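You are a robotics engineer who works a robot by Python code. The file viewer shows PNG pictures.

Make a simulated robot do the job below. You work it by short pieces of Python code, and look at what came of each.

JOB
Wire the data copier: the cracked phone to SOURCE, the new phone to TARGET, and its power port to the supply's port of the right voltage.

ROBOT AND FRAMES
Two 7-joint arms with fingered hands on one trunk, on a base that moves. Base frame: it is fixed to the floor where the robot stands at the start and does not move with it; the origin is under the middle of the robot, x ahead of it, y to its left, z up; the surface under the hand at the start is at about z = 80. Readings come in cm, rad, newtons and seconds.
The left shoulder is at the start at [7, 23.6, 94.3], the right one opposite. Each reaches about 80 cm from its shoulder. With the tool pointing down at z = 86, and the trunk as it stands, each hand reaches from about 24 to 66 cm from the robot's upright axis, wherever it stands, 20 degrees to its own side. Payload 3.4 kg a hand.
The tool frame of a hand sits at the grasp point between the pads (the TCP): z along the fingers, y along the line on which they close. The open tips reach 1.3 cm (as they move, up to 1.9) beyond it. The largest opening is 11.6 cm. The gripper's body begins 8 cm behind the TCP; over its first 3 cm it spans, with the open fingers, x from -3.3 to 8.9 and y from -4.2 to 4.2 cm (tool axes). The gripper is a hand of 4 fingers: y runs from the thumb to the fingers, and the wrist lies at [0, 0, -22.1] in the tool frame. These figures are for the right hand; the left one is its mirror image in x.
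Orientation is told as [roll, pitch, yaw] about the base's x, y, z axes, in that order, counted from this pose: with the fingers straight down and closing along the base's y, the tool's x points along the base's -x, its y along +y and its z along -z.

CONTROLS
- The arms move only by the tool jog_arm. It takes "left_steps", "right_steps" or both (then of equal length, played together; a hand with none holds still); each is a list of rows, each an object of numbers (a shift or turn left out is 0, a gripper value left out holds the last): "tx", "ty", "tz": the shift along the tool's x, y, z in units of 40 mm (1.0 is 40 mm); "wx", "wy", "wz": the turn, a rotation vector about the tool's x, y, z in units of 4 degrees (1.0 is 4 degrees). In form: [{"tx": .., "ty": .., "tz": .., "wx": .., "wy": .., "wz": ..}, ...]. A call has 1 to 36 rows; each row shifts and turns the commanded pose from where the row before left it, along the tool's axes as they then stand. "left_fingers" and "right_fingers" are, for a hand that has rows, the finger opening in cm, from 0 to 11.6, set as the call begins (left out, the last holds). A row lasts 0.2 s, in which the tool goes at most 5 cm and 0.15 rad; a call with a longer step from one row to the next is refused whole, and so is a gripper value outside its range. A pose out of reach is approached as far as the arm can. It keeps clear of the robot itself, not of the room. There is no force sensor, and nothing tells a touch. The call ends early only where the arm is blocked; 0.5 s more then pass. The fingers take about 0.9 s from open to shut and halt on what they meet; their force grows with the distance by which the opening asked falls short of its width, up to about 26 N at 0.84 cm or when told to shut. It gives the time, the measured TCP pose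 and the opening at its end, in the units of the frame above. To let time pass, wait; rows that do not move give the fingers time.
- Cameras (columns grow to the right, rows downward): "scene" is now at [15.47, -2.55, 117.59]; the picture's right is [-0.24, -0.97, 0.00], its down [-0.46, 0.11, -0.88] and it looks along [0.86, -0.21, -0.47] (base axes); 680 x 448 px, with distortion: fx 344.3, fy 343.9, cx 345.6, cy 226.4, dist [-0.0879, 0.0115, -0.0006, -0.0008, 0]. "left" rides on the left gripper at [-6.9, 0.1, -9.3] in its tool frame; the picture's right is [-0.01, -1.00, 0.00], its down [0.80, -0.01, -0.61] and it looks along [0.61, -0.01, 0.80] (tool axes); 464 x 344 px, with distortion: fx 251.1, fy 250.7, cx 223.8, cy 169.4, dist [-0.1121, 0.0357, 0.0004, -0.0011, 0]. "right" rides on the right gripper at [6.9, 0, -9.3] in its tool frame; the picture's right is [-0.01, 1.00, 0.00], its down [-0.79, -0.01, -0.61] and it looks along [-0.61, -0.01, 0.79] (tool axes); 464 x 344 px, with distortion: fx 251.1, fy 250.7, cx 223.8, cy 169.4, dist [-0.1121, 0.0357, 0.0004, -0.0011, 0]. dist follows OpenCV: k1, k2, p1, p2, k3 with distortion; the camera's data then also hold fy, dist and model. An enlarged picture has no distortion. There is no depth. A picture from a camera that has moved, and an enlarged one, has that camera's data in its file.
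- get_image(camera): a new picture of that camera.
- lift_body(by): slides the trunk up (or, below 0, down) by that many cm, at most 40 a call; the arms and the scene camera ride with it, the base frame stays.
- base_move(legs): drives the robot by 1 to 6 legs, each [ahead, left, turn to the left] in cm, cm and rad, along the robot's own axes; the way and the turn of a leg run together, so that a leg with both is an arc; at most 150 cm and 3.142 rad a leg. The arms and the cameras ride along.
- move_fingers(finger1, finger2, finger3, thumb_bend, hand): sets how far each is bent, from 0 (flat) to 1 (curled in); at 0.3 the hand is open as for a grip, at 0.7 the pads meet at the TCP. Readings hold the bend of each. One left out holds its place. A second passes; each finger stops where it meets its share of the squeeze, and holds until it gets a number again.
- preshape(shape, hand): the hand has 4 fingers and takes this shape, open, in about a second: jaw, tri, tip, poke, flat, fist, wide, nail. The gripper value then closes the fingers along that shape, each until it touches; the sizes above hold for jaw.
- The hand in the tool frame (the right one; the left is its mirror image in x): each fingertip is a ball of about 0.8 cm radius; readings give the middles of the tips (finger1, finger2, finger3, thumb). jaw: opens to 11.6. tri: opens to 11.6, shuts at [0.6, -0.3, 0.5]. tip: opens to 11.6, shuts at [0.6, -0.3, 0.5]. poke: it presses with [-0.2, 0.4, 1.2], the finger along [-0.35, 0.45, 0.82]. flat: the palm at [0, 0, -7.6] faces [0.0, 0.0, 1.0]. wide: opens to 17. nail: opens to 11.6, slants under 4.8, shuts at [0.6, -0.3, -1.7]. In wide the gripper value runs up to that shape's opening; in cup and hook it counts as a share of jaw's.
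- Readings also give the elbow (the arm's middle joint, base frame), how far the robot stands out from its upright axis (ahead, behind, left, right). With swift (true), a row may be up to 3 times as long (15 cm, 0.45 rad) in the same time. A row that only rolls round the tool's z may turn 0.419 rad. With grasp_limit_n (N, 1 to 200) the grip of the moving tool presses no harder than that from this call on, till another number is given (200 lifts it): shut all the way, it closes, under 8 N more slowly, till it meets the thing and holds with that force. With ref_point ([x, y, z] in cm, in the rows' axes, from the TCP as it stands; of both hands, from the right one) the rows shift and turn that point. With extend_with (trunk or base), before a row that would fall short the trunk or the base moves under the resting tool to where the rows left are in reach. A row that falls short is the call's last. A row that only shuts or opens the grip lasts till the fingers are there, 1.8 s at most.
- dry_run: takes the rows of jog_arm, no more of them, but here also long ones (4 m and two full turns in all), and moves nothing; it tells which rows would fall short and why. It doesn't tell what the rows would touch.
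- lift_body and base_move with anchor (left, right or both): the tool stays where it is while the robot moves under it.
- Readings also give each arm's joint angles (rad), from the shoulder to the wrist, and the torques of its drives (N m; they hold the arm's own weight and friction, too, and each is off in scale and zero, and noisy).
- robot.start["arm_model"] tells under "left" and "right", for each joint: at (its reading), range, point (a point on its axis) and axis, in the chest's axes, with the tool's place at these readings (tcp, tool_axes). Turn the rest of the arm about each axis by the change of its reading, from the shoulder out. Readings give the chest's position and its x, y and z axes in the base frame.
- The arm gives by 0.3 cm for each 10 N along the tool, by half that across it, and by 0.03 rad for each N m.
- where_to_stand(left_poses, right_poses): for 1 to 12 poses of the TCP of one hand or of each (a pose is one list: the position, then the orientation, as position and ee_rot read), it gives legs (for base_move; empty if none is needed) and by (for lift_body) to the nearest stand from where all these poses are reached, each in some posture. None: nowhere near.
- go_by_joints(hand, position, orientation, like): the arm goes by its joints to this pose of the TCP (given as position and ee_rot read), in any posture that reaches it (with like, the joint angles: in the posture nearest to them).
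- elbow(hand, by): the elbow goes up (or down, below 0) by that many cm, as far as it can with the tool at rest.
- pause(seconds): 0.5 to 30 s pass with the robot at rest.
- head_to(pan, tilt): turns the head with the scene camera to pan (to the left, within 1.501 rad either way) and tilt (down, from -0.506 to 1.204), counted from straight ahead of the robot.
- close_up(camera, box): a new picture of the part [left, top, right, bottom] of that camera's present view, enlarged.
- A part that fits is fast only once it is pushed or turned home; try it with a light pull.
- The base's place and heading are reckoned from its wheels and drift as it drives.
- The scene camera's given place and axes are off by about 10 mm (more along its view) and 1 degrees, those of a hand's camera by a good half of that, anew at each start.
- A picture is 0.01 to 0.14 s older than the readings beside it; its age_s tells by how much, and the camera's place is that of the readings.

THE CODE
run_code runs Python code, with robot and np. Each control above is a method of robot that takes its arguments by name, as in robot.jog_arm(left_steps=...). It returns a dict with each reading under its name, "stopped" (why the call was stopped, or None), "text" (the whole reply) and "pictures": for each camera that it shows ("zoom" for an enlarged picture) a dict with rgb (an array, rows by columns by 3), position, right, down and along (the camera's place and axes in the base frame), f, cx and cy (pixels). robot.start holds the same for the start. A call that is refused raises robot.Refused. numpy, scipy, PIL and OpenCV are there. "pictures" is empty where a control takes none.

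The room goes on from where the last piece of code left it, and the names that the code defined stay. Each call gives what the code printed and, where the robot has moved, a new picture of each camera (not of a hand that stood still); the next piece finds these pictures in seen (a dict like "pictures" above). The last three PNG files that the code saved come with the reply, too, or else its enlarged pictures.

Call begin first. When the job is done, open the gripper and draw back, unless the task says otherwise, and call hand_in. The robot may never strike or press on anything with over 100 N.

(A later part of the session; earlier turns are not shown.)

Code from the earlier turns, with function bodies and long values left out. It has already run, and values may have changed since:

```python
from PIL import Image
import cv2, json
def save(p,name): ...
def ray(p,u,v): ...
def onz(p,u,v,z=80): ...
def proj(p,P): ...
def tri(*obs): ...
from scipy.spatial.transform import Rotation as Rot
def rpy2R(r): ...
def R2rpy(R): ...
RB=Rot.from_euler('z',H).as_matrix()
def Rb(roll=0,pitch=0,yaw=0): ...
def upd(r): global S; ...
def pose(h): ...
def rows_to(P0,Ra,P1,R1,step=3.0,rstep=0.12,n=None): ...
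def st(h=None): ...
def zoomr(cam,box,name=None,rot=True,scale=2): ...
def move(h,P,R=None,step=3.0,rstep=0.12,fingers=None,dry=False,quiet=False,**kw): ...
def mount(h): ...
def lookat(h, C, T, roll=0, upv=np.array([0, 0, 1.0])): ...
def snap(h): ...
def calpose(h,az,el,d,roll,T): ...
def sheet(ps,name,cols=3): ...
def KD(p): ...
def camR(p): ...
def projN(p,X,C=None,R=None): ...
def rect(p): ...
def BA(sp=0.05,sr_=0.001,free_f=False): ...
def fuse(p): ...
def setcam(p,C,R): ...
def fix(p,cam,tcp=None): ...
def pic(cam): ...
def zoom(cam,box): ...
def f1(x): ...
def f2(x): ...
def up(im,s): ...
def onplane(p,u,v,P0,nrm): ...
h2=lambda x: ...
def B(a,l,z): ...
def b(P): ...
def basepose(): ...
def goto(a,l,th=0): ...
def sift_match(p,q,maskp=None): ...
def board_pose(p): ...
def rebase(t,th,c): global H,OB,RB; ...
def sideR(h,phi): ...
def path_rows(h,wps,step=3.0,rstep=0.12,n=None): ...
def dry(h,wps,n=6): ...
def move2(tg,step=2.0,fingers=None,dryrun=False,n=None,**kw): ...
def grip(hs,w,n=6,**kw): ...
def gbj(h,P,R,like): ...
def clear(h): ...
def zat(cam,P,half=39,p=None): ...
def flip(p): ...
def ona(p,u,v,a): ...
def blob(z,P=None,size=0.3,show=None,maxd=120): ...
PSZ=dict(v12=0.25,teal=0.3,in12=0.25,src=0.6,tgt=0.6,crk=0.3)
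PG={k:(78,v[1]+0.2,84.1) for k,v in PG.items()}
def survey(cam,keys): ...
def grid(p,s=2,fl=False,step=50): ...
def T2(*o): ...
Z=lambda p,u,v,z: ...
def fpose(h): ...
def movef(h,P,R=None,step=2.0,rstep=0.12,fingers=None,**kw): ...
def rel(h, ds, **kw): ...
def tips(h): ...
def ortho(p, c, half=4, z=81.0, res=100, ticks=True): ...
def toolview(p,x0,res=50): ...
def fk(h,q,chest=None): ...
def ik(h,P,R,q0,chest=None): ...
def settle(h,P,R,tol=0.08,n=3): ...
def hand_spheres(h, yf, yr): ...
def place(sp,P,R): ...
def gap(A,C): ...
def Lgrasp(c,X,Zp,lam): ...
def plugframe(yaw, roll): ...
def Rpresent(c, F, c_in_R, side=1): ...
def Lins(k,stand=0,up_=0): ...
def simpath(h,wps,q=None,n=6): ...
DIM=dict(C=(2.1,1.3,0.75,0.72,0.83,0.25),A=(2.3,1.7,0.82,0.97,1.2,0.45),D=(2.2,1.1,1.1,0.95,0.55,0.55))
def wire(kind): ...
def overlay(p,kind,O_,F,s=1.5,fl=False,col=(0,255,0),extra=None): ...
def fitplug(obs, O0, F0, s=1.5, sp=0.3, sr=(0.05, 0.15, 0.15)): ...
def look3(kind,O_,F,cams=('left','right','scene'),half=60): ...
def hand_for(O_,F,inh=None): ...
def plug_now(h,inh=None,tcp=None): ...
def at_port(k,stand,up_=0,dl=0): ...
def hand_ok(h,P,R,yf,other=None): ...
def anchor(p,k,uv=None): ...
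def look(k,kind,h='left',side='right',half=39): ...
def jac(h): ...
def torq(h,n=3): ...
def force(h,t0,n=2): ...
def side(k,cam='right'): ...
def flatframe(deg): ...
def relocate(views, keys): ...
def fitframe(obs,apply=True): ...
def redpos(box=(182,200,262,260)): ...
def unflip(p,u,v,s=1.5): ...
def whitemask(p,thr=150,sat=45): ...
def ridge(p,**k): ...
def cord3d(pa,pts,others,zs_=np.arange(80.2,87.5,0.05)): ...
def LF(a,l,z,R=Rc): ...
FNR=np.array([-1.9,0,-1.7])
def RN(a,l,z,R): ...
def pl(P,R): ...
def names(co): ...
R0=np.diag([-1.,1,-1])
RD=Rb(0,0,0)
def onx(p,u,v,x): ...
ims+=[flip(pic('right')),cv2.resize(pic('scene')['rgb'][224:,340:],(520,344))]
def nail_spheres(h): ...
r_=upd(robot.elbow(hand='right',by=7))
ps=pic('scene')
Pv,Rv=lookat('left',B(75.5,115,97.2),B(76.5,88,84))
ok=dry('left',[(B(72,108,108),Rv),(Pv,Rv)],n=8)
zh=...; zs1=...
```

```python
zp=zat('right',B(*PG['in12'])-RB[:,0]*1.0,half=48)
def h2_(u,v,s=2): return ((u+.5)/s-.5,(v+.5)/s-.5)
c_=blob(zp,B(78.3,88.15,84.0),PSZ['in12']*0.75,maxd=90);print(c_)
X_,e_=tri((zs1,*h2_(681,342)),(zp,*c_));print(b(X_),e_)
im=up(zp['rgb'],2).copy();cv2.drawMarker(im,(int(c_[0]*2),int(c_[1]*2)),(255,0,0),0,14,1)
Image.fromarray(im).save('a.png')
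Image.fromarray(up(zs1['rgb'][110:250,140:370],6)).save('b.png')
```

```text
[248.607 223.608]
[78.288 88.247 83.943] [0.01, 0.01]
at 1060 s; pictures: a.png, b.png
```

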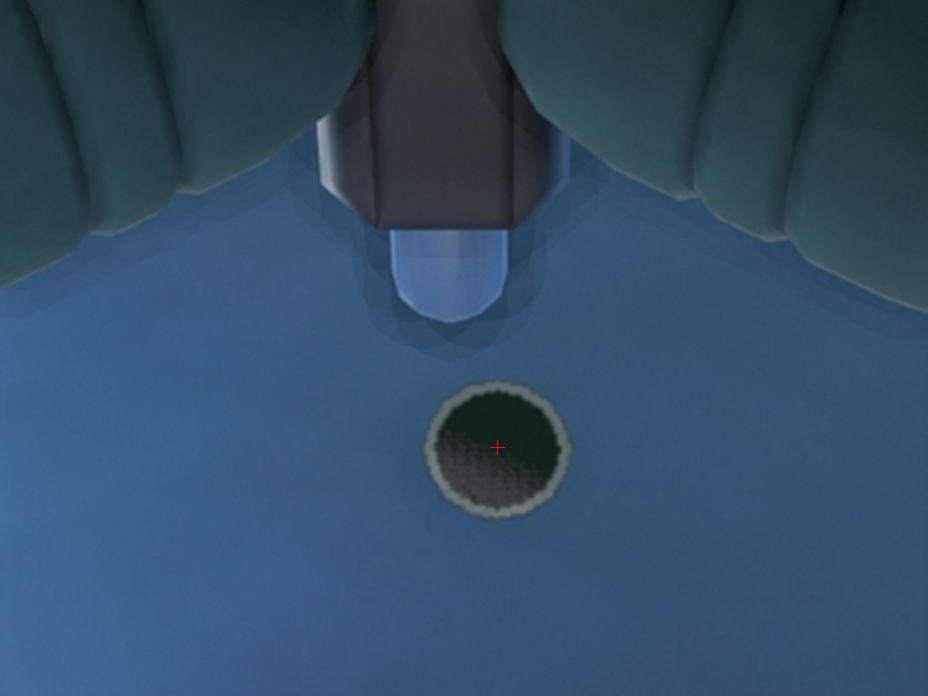

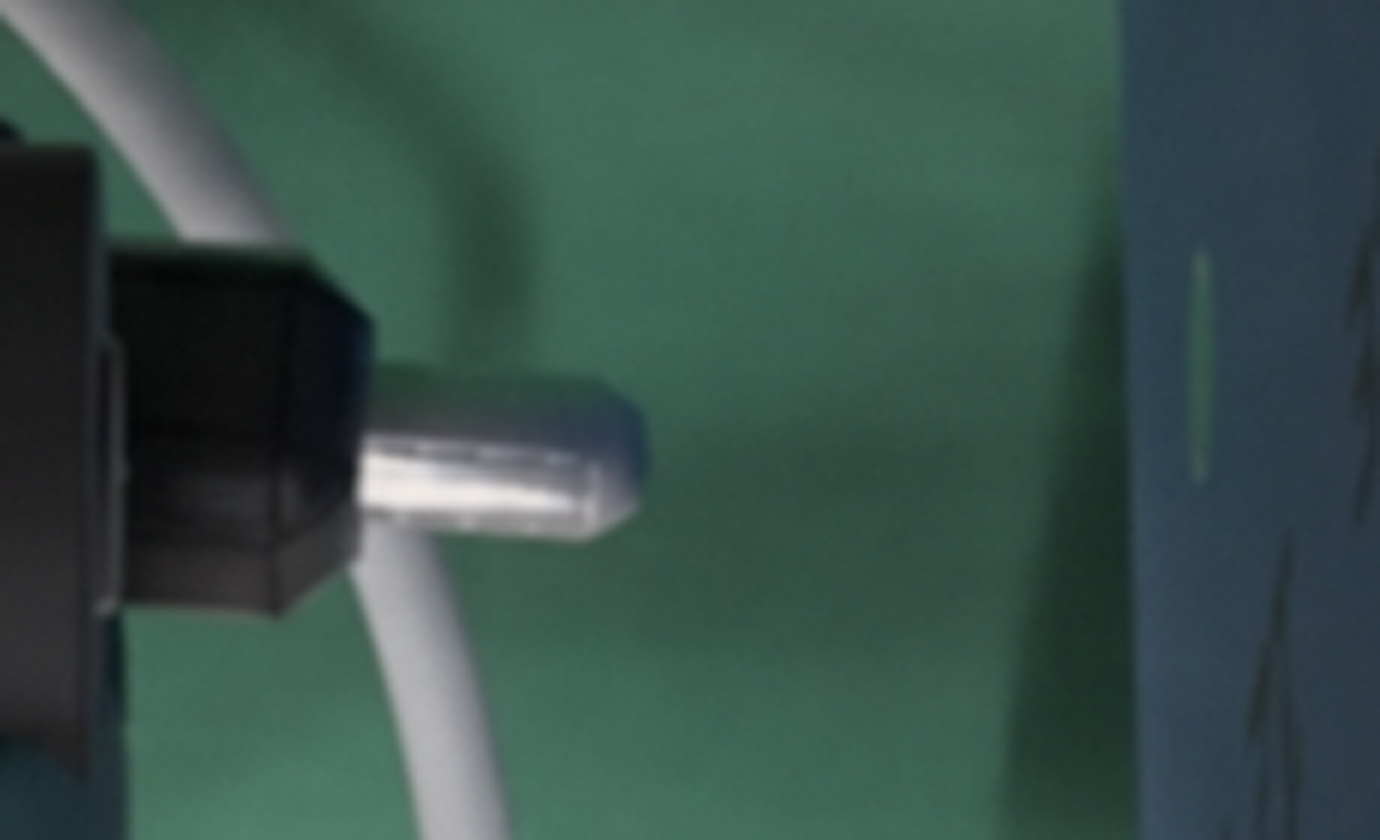

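```python
O_,F=plug_now('right');Pt,Rt=fpose('right')
n2=lambda u,v:((u+.5)*2-.5,(v+.5)*2-.5)
obs=[(zs1,(0,0,0),*n2(200.4,183.75)),(zs1,(0.95,0,0),*n2(247.1,186.75)),(zp,(0.95,0,0),449.5,300),(zp,(-0.26,0,0.55),446,229),(zh,(-1.94,0,0.55),459.5,128)]
O2,F2=fitplug(obs,O_,F,s=2)
print(b(O2),Rot.from_matrix(RB.T@F2).as_euler('xyz',degrees=True))
INH=(Rt.T@(O2-Pt),Rt.T@F2);print(INH[0])
rebase((78.288-PG['in12'][0],88.247-PG['in12'][1]),0,(78,85,84.05))
PG['in12']=(PG['in12'][0],PG['in12'][1],83.95);print(b(X_),PG['in12'])
def at_port_round(k,stand,up_=0,dl=0):
    # turn the hand by the least angle that puts the plug's axis along +a
    o_,f_=INH;Rh=Rb(0,0,0);x_=Rh@f_[:,0];ax=np.cross(x_,RB[:,0]);Rh=Rot.from_rotvec(ax/np.linalg.norm(ax)*np.arcsin(np.linalg.norm(ax))).as_matrix()@Rh
    return B(PG[k][0]-stand,PG[k][1]+dl,PG[k][2]+up_)-Rh@o_,Rh
Pi,Ri=at_port_round('in12',1.5)
print(b(Pi),Rot.from_matrix(RB.T@Ri@R0.T).as_euler('xyz',degrees=True))
```

```text
fit shift [0.142 0.03  0.206] turn [-0.218 -7.674  0.516] res cm [-0.01 -0.03 -0.    0.03  0.    0.02 -0.   -0.05 -0.    0.04]
[75.483 87.985 84.121] [-0.223 -7.422  0.709]
[-3.542  0.03  -1.606]
[78.03  88.077 83.943] (78.03, np.float64(88.07622496836618), 83.95)
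[72.805 88.08  82.832] [-0.036  7.673 -0.534]
at 1060 s; pictures: none, as the robot has not moved
```

```python
DIM['D']=(2.4,1.1,1.1,0.95,0.55,0.55)
obs[4]=(zh,(-2.16,0,0.55),459.5,128)
obs+=[(zs1,(0,0,0),*n2(200.4,183.75)),(zs1,(0.95,0,0),*n2(247.1,186.75))]*2
O2,F2=fitplug(obs,O_,F,s=2)
print(b(O2),Rot.from_matrix(RB.T@F2).as_euler('xyz',degrees=True))
INH=(Rt.T@(O2-Pt),Rt.T@F2);print(INH[0])
Pi,Ri=at_port_round('in12',1.5)
print(b(Pi),Rot.from_matrix(RB.T@Ri@R0.T).as_euler('xyz',degrees=True))
Pe,_=at_port_round('in12',0)
sp=place(nail_spheres('right'),Pe,Ri);Xs=np.array([b(x) for x in sp[:,:3]])
def boxd(Xs,r_,lo,hi): return (np.linalg.norm(np.maximum(0,np.maximum(np.array(lo)-Xs,Xs-np.array(hi))),axis=1)-r_).min()
print('copier gap when seated',boxd(Xs,sp[:,3],(78.03,85,80),(96,104,88.2)),'src plug',boxd(Xs,sp[:,3],(74.5,93.4,83.6),(78,95.1,84.45)))
```

```text
fit shift [0.143 0.03  0.232] turn [-0.162 -4.481  0.363] res cm [-0.01 -0.01  0.    0.   -0.   -0.01 -0.    0.01 -0.    0.   -0.01 -0.01
  0.    0.   -0.01 -0.01  0.    0.  ]
[75.226 87.814 84.147] [-0.147 -4.23   0.547]
[-3.543  0.03  -1.632]
[72.87  88.07  82.599] [-0.014  4.48  -0.37 ]
copier gap when seated 0.08876837912142155 src plug 1.0463866626100455
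at 1060 s; pictures: none, as the robot has not moved
```

```python
Ri=Rb(0,3.2,-0.37)
def at_p(k,stand,up_=0,dl=0):
    tipl=INH[0]+0.5*INH[1][:,0]
    return B(PG[k][0]-stand+0.5,PG[k][1]+dl,PG[k][2]+up_)-Ri@tipl,Ri
Pi,_=at_p('in12',1.9)
movef('right',Pi,Ri,step=0.4,rstep=0.02);settle('right',Pi,Ri,n=2)
Pi,_=at_p('in12',1.35)
movef('right',Pi,Ri,step=0.2);settle('right',Pi,Ri,n=1)
def lookD(k,h='right',sd='left'):
    upd(robot.pause(seconds=0.5))
    O_,F=plug_now(h);port=B(*PG[k])
    zs1=zat(sd,(O_+port)/2,half=39);zh=zat(h,O_+F[:,0]*0.5,half=39)
    print('model: front-port',b(O_)-PG[k],'tip-port',b(O_+0.95*F[:,0])-PG[k],'rpy',Rot.from_matrix(RB.T@F).as_euler('xyz',degrees=True),'clear',clear(h))
    a1=overlay(zs1,'D',O_,F,s=4,extra=[port])[348:348+696,464:464+928]
    sheet([a1,overlay(zh,'D',O_,F,s=2,extra=[port])],'a.png',2)
    sheet([up(zs1['rgb'],4)[348:348+696,464:464+928],up(zh['rgb'],2)],'b.png',2)
    return zs1,zh,O_,F
zs1,zh,O_,F=lookD('in12')
```

```text
right err [-0.021 -0.039  0.111] [ 0.254 -0.022 -0.261]
right err [0.027 0.011 0.05 ] [0.09  0.233 0.331]
model: front-port [-1.314  0.025  0.026] tip-port [-0.364  0.03   0.043] rpy [-0.064 -1.053  0.325] clear 11.1
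at 1066 s; pictures: scene, right, a.png, b.png
```

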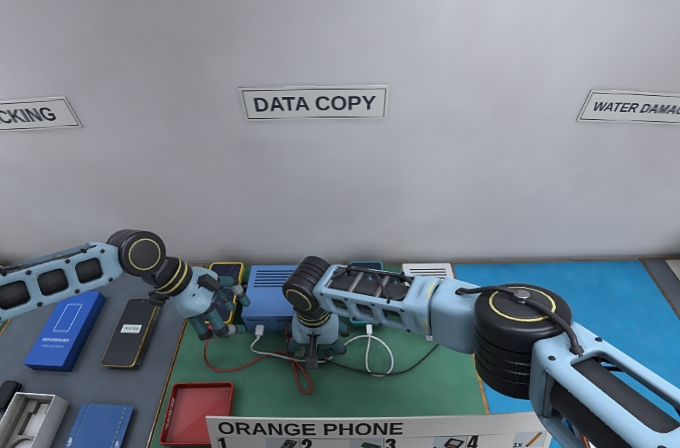

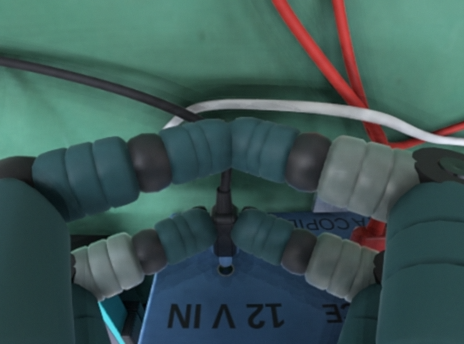

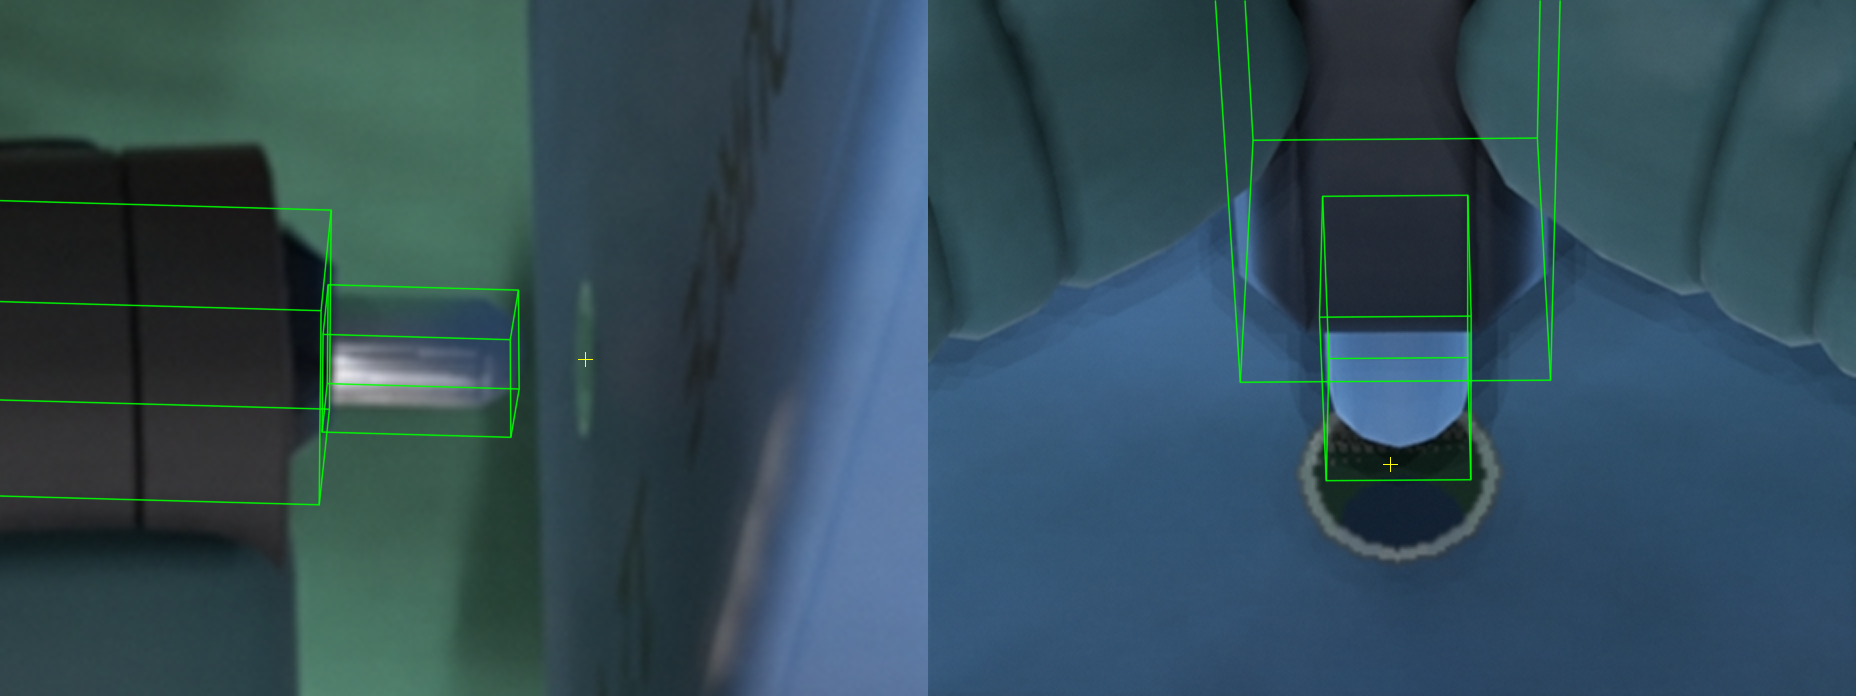

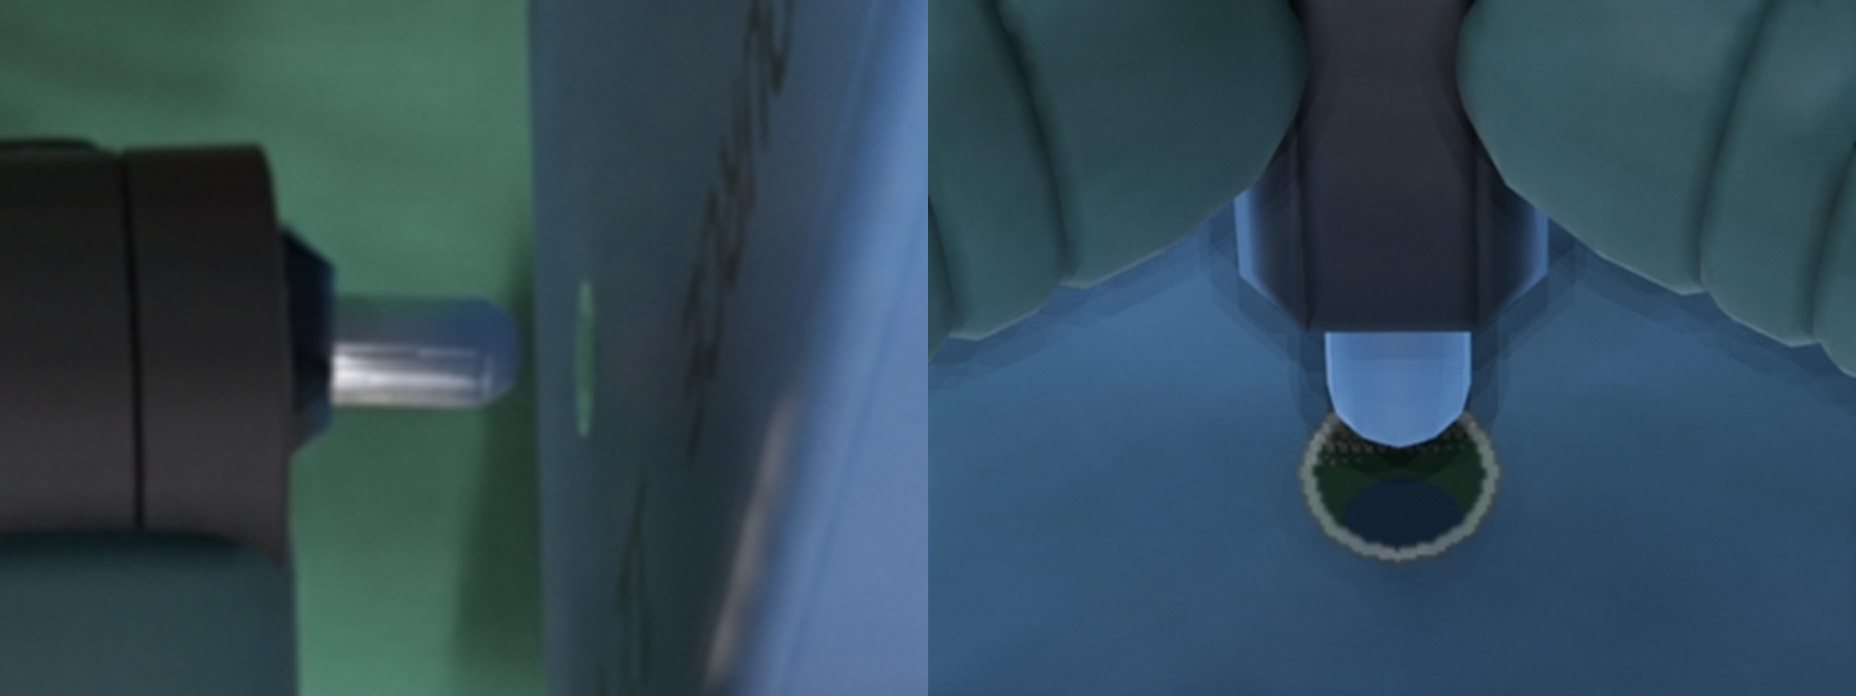

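```python
t0=torq('right',3)
for i in range(4):
    rel('right',[(0.22,0,0)])
    f=force('right',t0)
    print(b(plug_now('right')[0])-PG['in12'])
    if f[0]>7: break
zs1,zh,O_,F=lookD('in12')
```

```text
push N [ 0.1 -0.1  0.1] dtau [ 0.16  0.19 -0.08 -0.01 -0.    0.01 -0.  ]
[-1.038 -0.012 -0.072]
push N [ 1.5 -0.1  0.2] dtau [ 0.92  0.49 -0.16 -0.31 -0.25  0.16 -0.  ]
[-0.875  0.04  -0.115]
push N [ 4.4 -0.7  1.2] dtau [ 2.73  1.53 -0.03 -0.89 -0.86  0.38  0.01]
[-0.647 -0.011 -0.036]
push N [ 6.6 -1.4  2.9] dtau [ 4.56  2.46  0.04 -1.3  -1.28  0.52 -0.  ]
[-0.518 -0.065  0.02 ]
model: front-port [-0.518 -0.065  0.015] tip-port [ 0.432 -0.061  0.035] rpy [ 0.012 -1.238  0.253] clear 10.9
at 1075 s; pictures: scene, right, a.png, b.png
```

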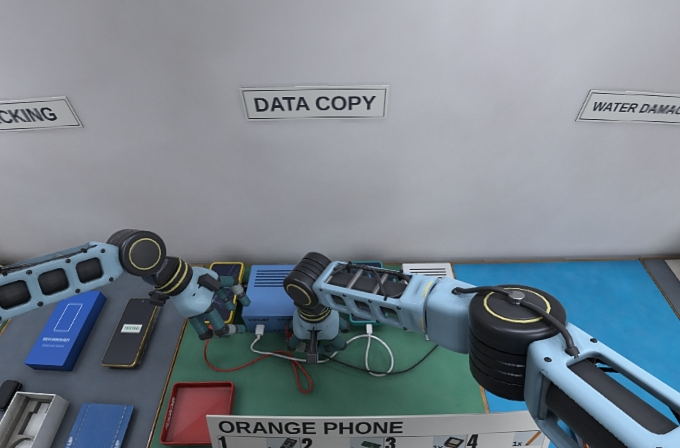

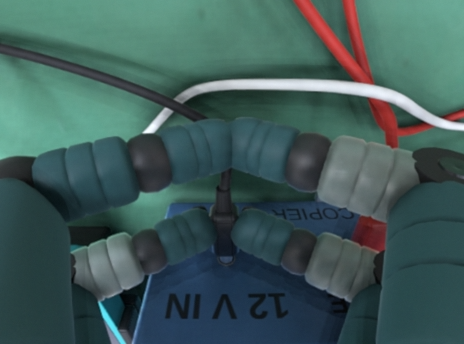

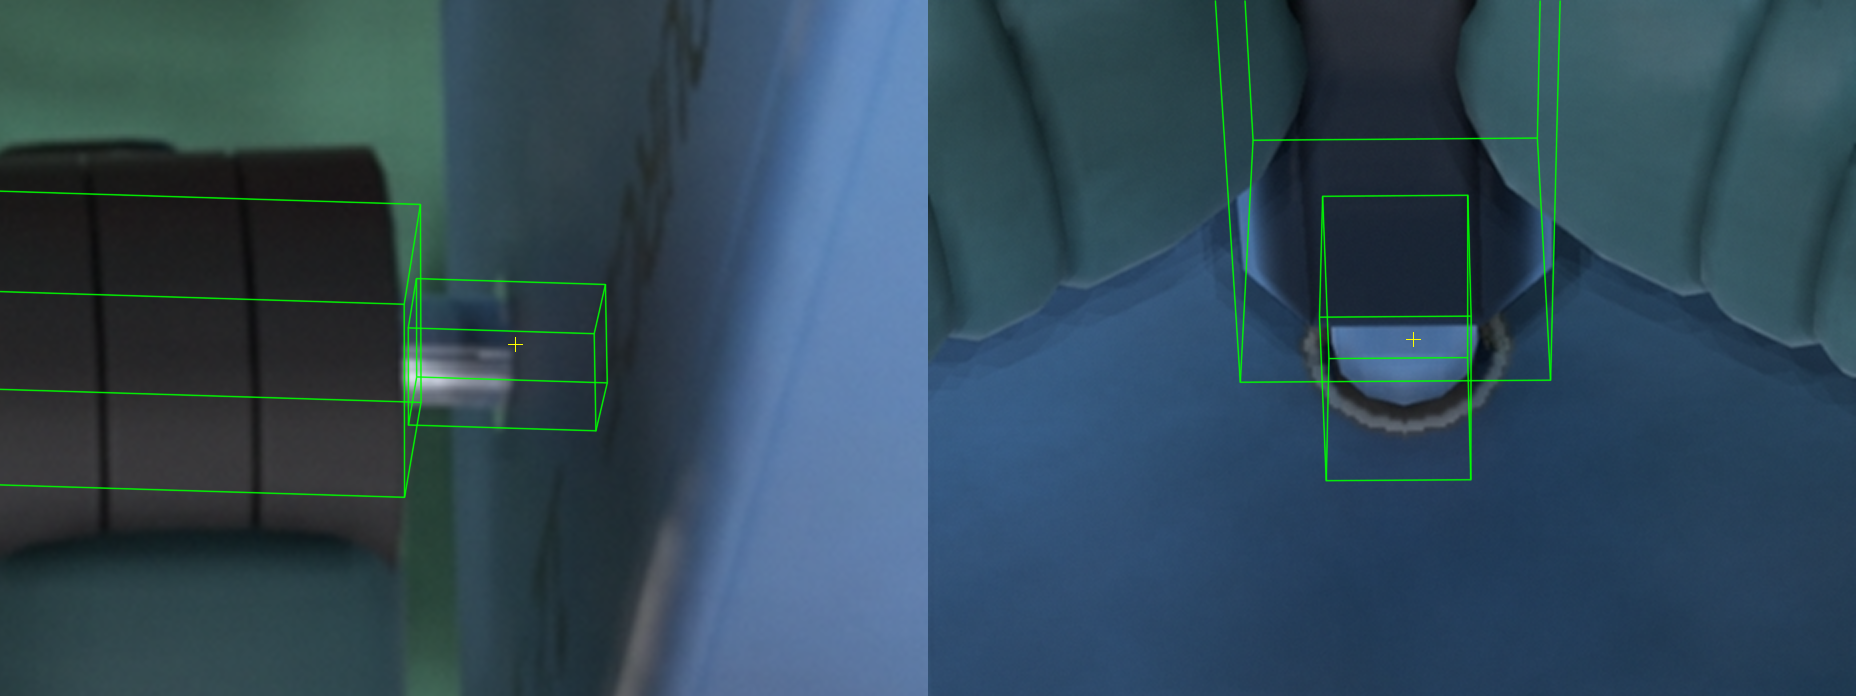

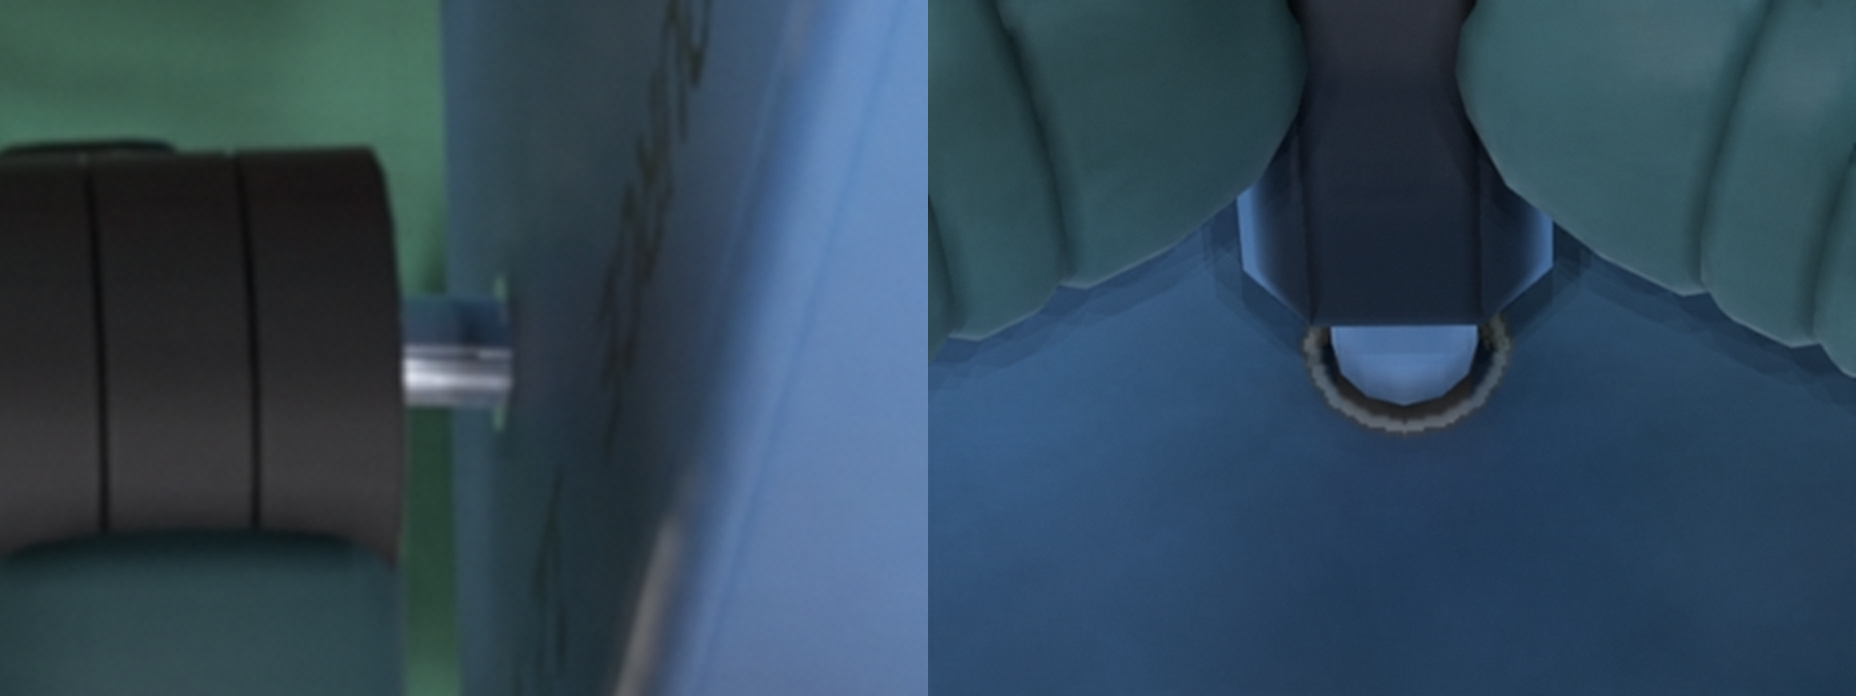

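```python
for i in range(5):
    rel('right',[(0.2,0.01,-0.015)])
    f=force('right',t0)
    d_=b(plug_now('right')[0])-PG['in12'];print(d_)
    if f[0]>13.5: break
zs1,zh,O_,F=lookD('in12')
```

```text
push N [ 8.1 -0.5  2.8] dtau [ 5.24  2.18  0.21 -1.46 -1.5   0.84 -0.01]
[-0.348  0.009  0.064]
push N [11.3  0.5  3.7] dtau [ 7.2   2.24  0.5  -1.77 -1.96  1.42 -0.06]
[-0.303  0.048  0.044]
push N [ 7.9 -0.   2.6] dtau [ 5.13  1.76  0.08 -1.34 -1.42  0.94 -0.02]
[0.017 0.011 0.01 ]
push N [10.8  0.7  2.3] dtau [ 6.37  2.23  0.21 -1.69 -1.84  1.43 -0.04]
[0.06  0.006 0.012]
push N [15.3  1.7  2.7] dtau [ 8.8   2.89  0.44 -2.18 -2.51  2.2  -0.07]
[0.192 0.048 0.01 ]
model: front-port [0.192 0.048 0.01 ] tip-port [1.142 0.048 0.037] rpy [-0.01  -1.598  0.041] clear 11.0
at 1083 s; pictures: scene, right, a.png, b.png
```

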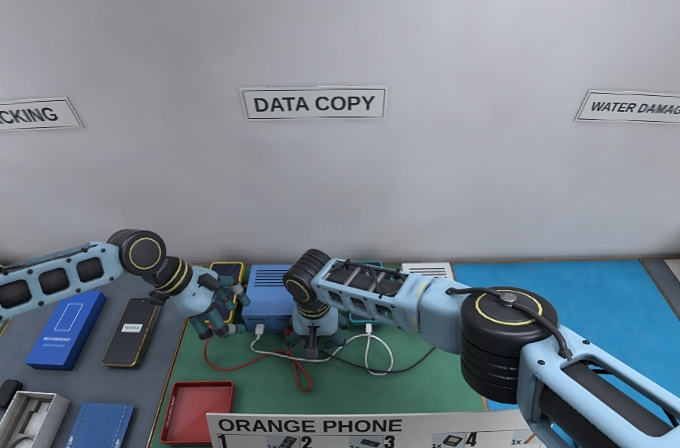

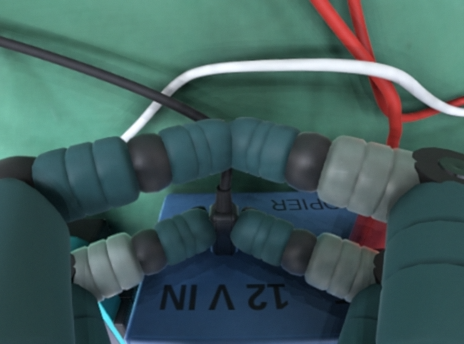

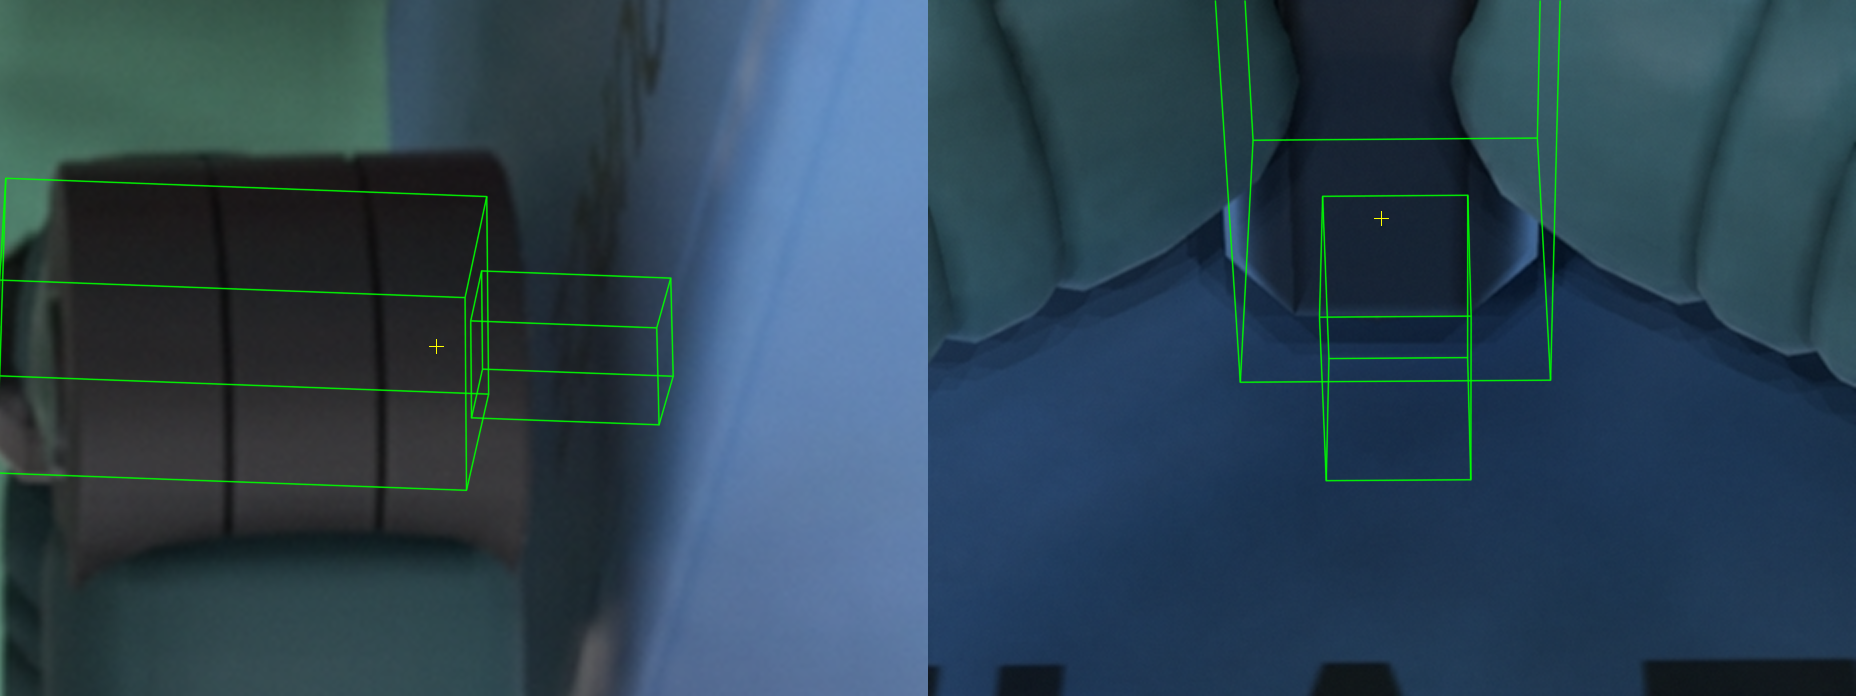

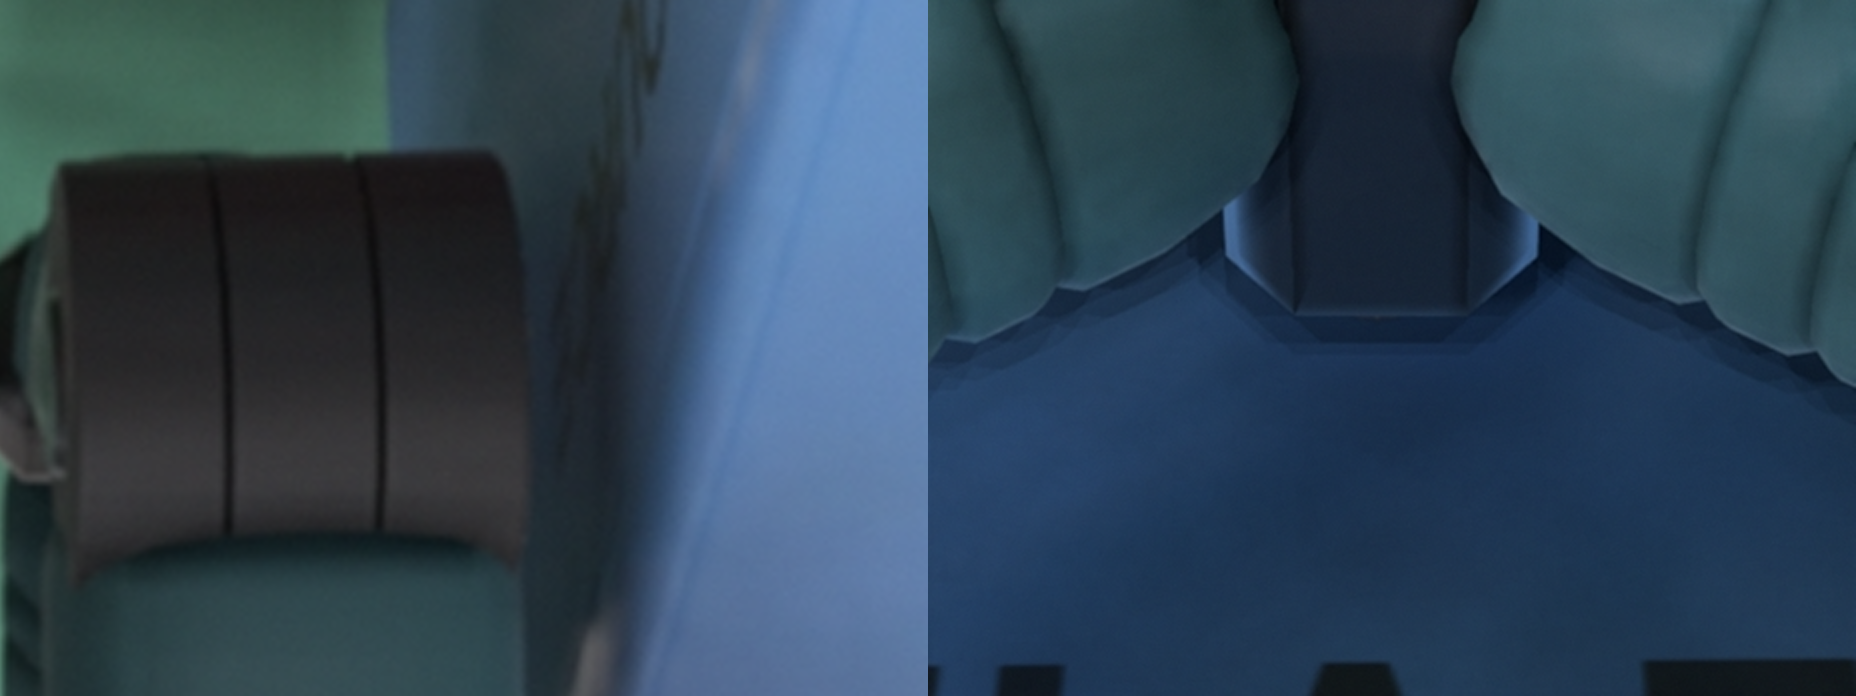

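```python
for i in range(6):
    d=-min(0.25,max(0.08,(f[0]+3)/25))
    rel('right',[(d,0,0)]);f=force('right',t0);print(round(d,2),b(plug_now('right')[0])-PG['in12'])
    if f[0]<-2: break
zA=zat('right',B(*PG['in12']),half=50)
rel('right',[(0.1,0,0)]);f=force('right',t0)
grip('right',2.2,n=6)
zB=zat('right',B(*PG['in12']),half=50)
rel('right',[(-0.1,0,0.5)]*4)
rel('right',[(-0.25,0,1.2)]*4)
upd(robot.pause(seconds=0.5))
zC=side('in12','left')
sheet([up(flip(z),1.35) for z in (zA,zB,zC)],'a.png',3)
Image.fromarray(up(flip(zC),2)).save('b.png')
st('right');print(clear('right'))
```

```text
push N [9.7 1.3 1. ] dtau [ 5.29  1.46  0.1  -1.55 -1.59  1.4  -0.06]
-0.25 [0.151 0.038 0.008]
push N [ 3.7  1.2 -1. ] dtau [ 1.55  0.26 -0.23 -0.5  -0.58  0.66 -0.04]
-0.25 [0.098 0.032 0.039]
push N [-2.8  0.5 -1.3] dtau [-1.8  -1.14 -0.47  0.43  0.56 -0.25 -0.01]
-0.25 [ 0.012 -0.002  0.04 ]
push N [-0.2  0.7 -2.2] dtau [-0.87 -0.13 -0.48  0.04  0.09  0.12  0.  ]
right width 2.14 [[1.86, 1.89, -1.86], [-1.88, 1.84, -1.8], [-1.85, -1.9, -1.73], [1.84, -1.87, -1.65]] [0.68, 0.68, 0.67, 0.48]
right bench [72.996 88.081 89.27 ] rpy [ 0.286  3.323 -0.085] w 2.14 q [ 1.201 -0.007 -1.679  1.152  1.321 -1.349 -0.372] elbow [ 61.149  61.62  119.71 ]
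base [28.889 82.36 ] -0.006 chest z 129.69 t 1094.6
14.9
at 1095 s; pictures: scene, right, a.png, b.png
```

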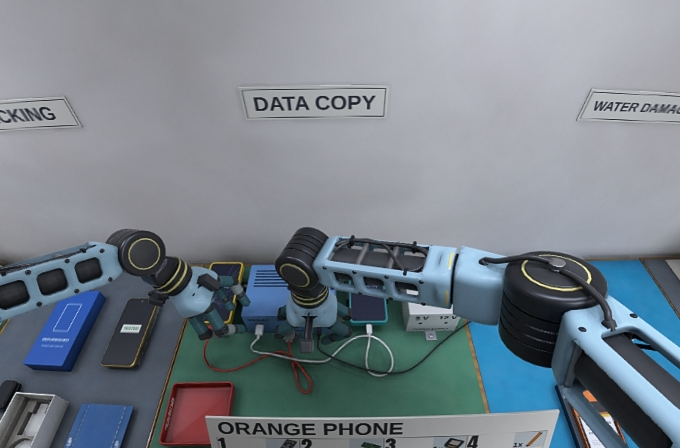

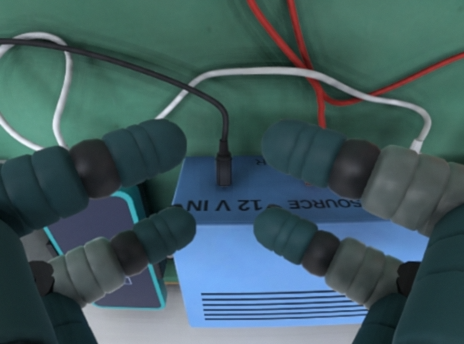

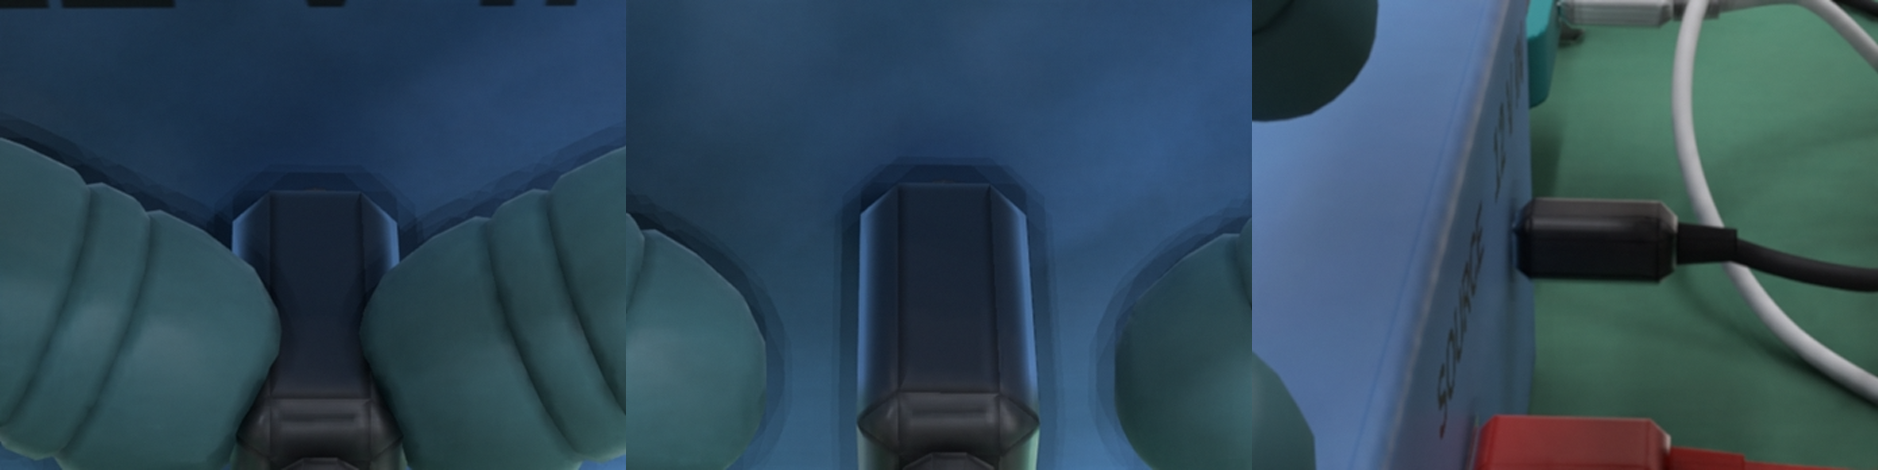

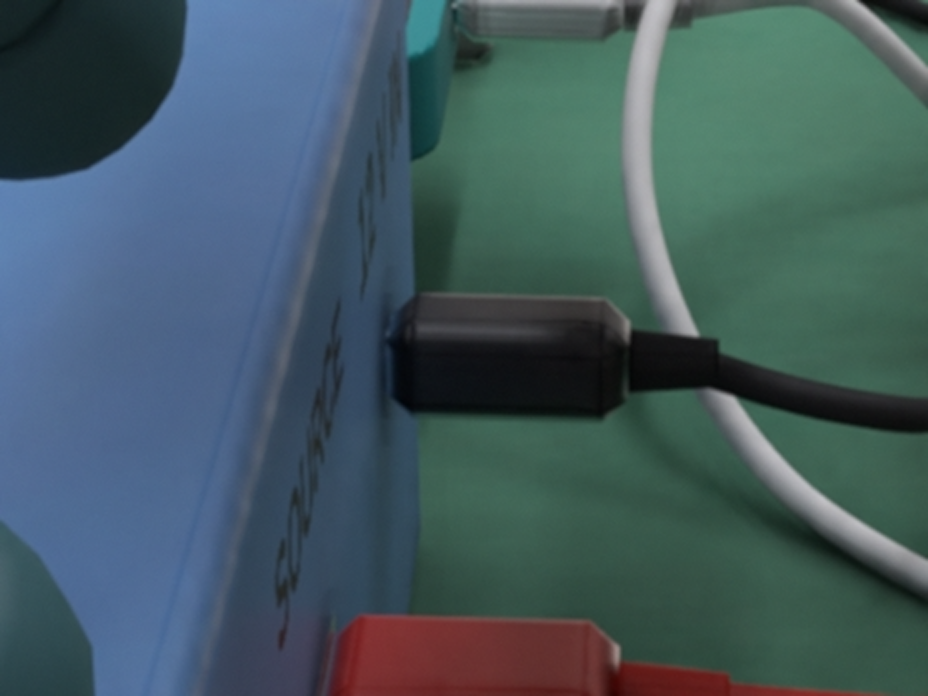

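```python
move('left',B(73,106,104),step=2)
move('left',B(72,112,112),Rb(0,15,140))
move('right',RN(73.5,86,100,RD),RD,step=2)
move('right',RN(73.5,66,101,RD),RD);print(clear('left'),clear('right'))
goto(29.1,70)
st()
zz=zat('scene',B(78,55,80),half=85)
Image.fromarray(up(zz['rgb'],2)).save('a.png')
```

```text
24.8 17.1
base (array([29.268, 69.83 ]), np.float64(-0.01249184558179589))
left bench [ 72.547  99.388 111.87 ] rpy [  0.115  14.725 140.117] w 3.95 q [ 1.587  1.438 -1.477  2.122  1.632 -1.405 -1.574] elbow [ 42.765 119.905 130.61 ]
right bench [71.558 53.498 99.23 ] rpy [-0.115  0.    -0.143] w 2.14 q [ 1.358  0.838 -1.6    1.951  1.365 -1.45  -0.449] elbow [ 55.597  27.43  125.82 ]
base [29.268 69.83 ] -0.012 chest z 130.14 t 1104.4
at 1104 s; pictures: scene, right, left, a.png
```

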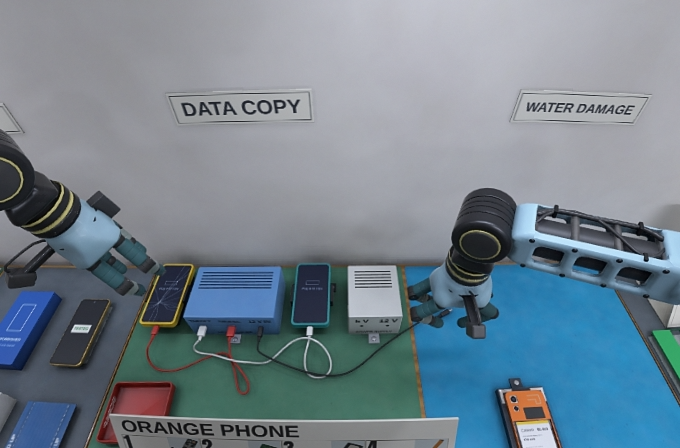

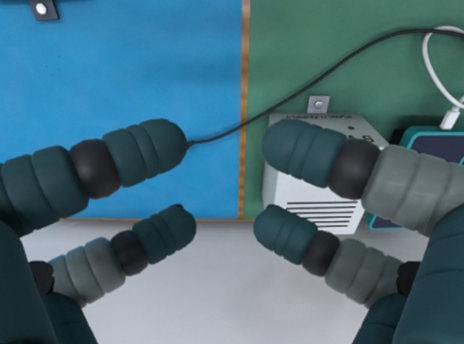

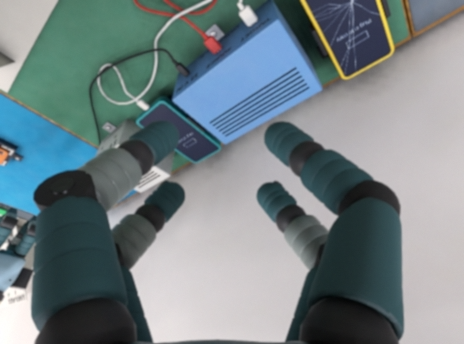

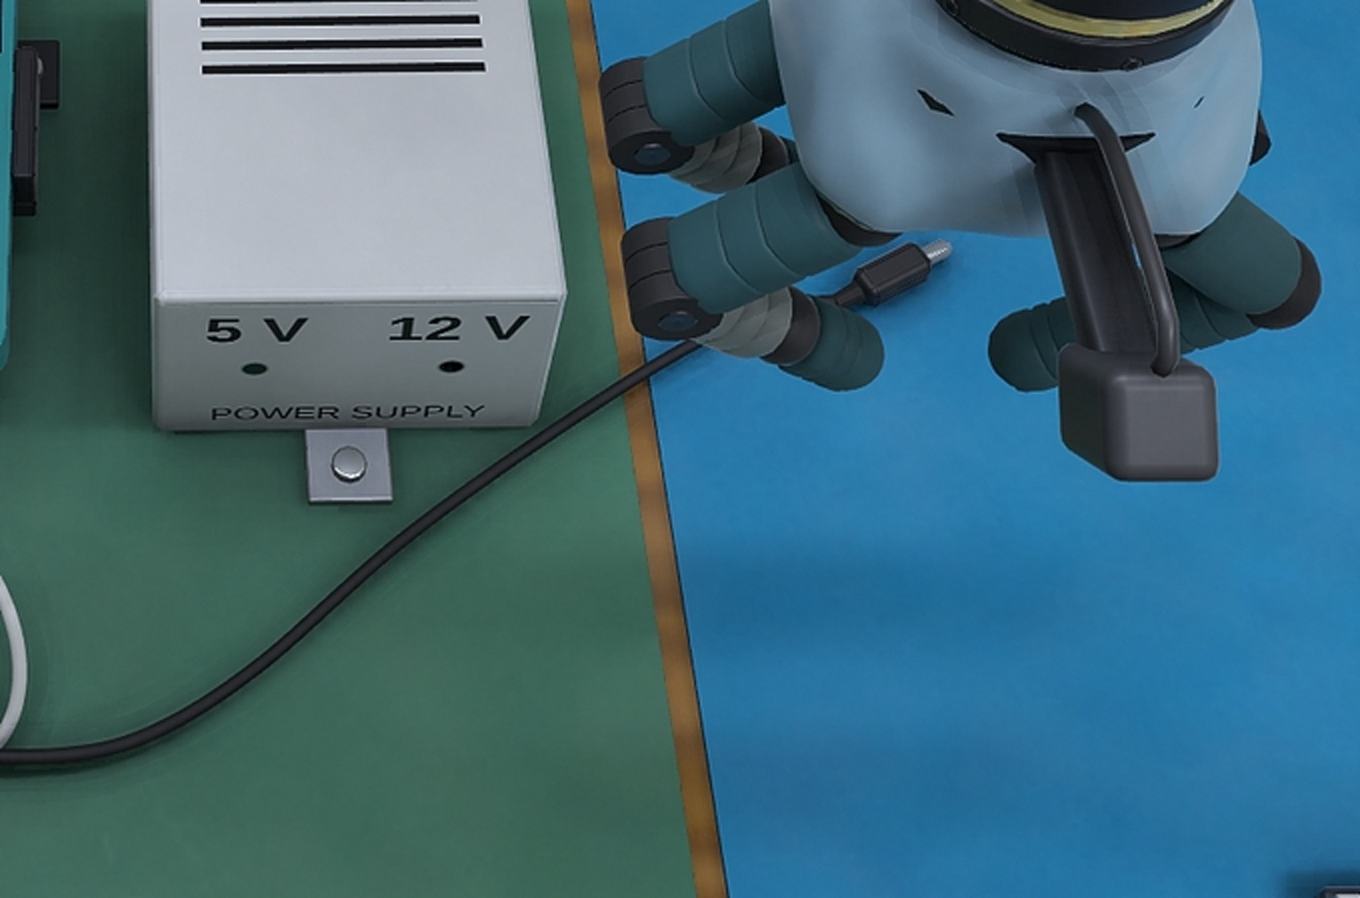

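```python
pa=b(onz(zz,*h2_(950,248),80.65));pb=b(onz(zz,*h2_(862,287),80.65));print(pa,pb)
yw=np.degrees(np.arctan2(pa[1]-pb[1],pa[0]-pb[0]));print(yw)
Fd=flatframe(yw);Od=B(*pa)-0.95*Fd[:,0];cP=Od-1.6*Fd[:,0]
Rp=Rb(0,1,yw);Pn=cP+[0,0,0.2]-Rp@FNR
sp=place(nail_spheres('right'),Pn,Rp);Xs=np.array([b(x) for x in sp[:,:3]])
print('supply gap',boxd(Xs,sp[:,3],(78.03,58.3,80),(96,70,88.2)),b(cP))
simpath('right',[(Pn+[0,0,14],Rp),(Pn+[0,0,4],Rp),(Pn,Rp)])
dry('right',[(Pn+[0,0,14],Rp),(Pn+[0,0,4],Rp),(Pn,Rp)])
```

```text
[83.426 45.716 80.65 ] [82.161 48.574 80.65 ]
-66.12756164039796
supply gap -0.1806309404215689 [82.394 48.048 80.65 ]
right [81.6 49.8 93.2] q [ 1.24  0.65 -1.55  1.37  1.37 -1.34  0.32] err 0.0 board 19.2 elbow [ 58.  32. 123.]
right [81.6 49.8 83.2] q [ 1.09  0.51 -1.6   1.1   1.32 -1.15  0.22] err 0.0 board 21.8 elbow [ 58.  35. 118.]
right [81.6 49.8 79.2] q [ 1.02  0.42 -1.6   0.92  1.32 -1.07  0.14] err 0.0 board 19.9 elbow [ 58.  38. 117.]
right every row is in reach
at 1104 s; pictures: scene
```

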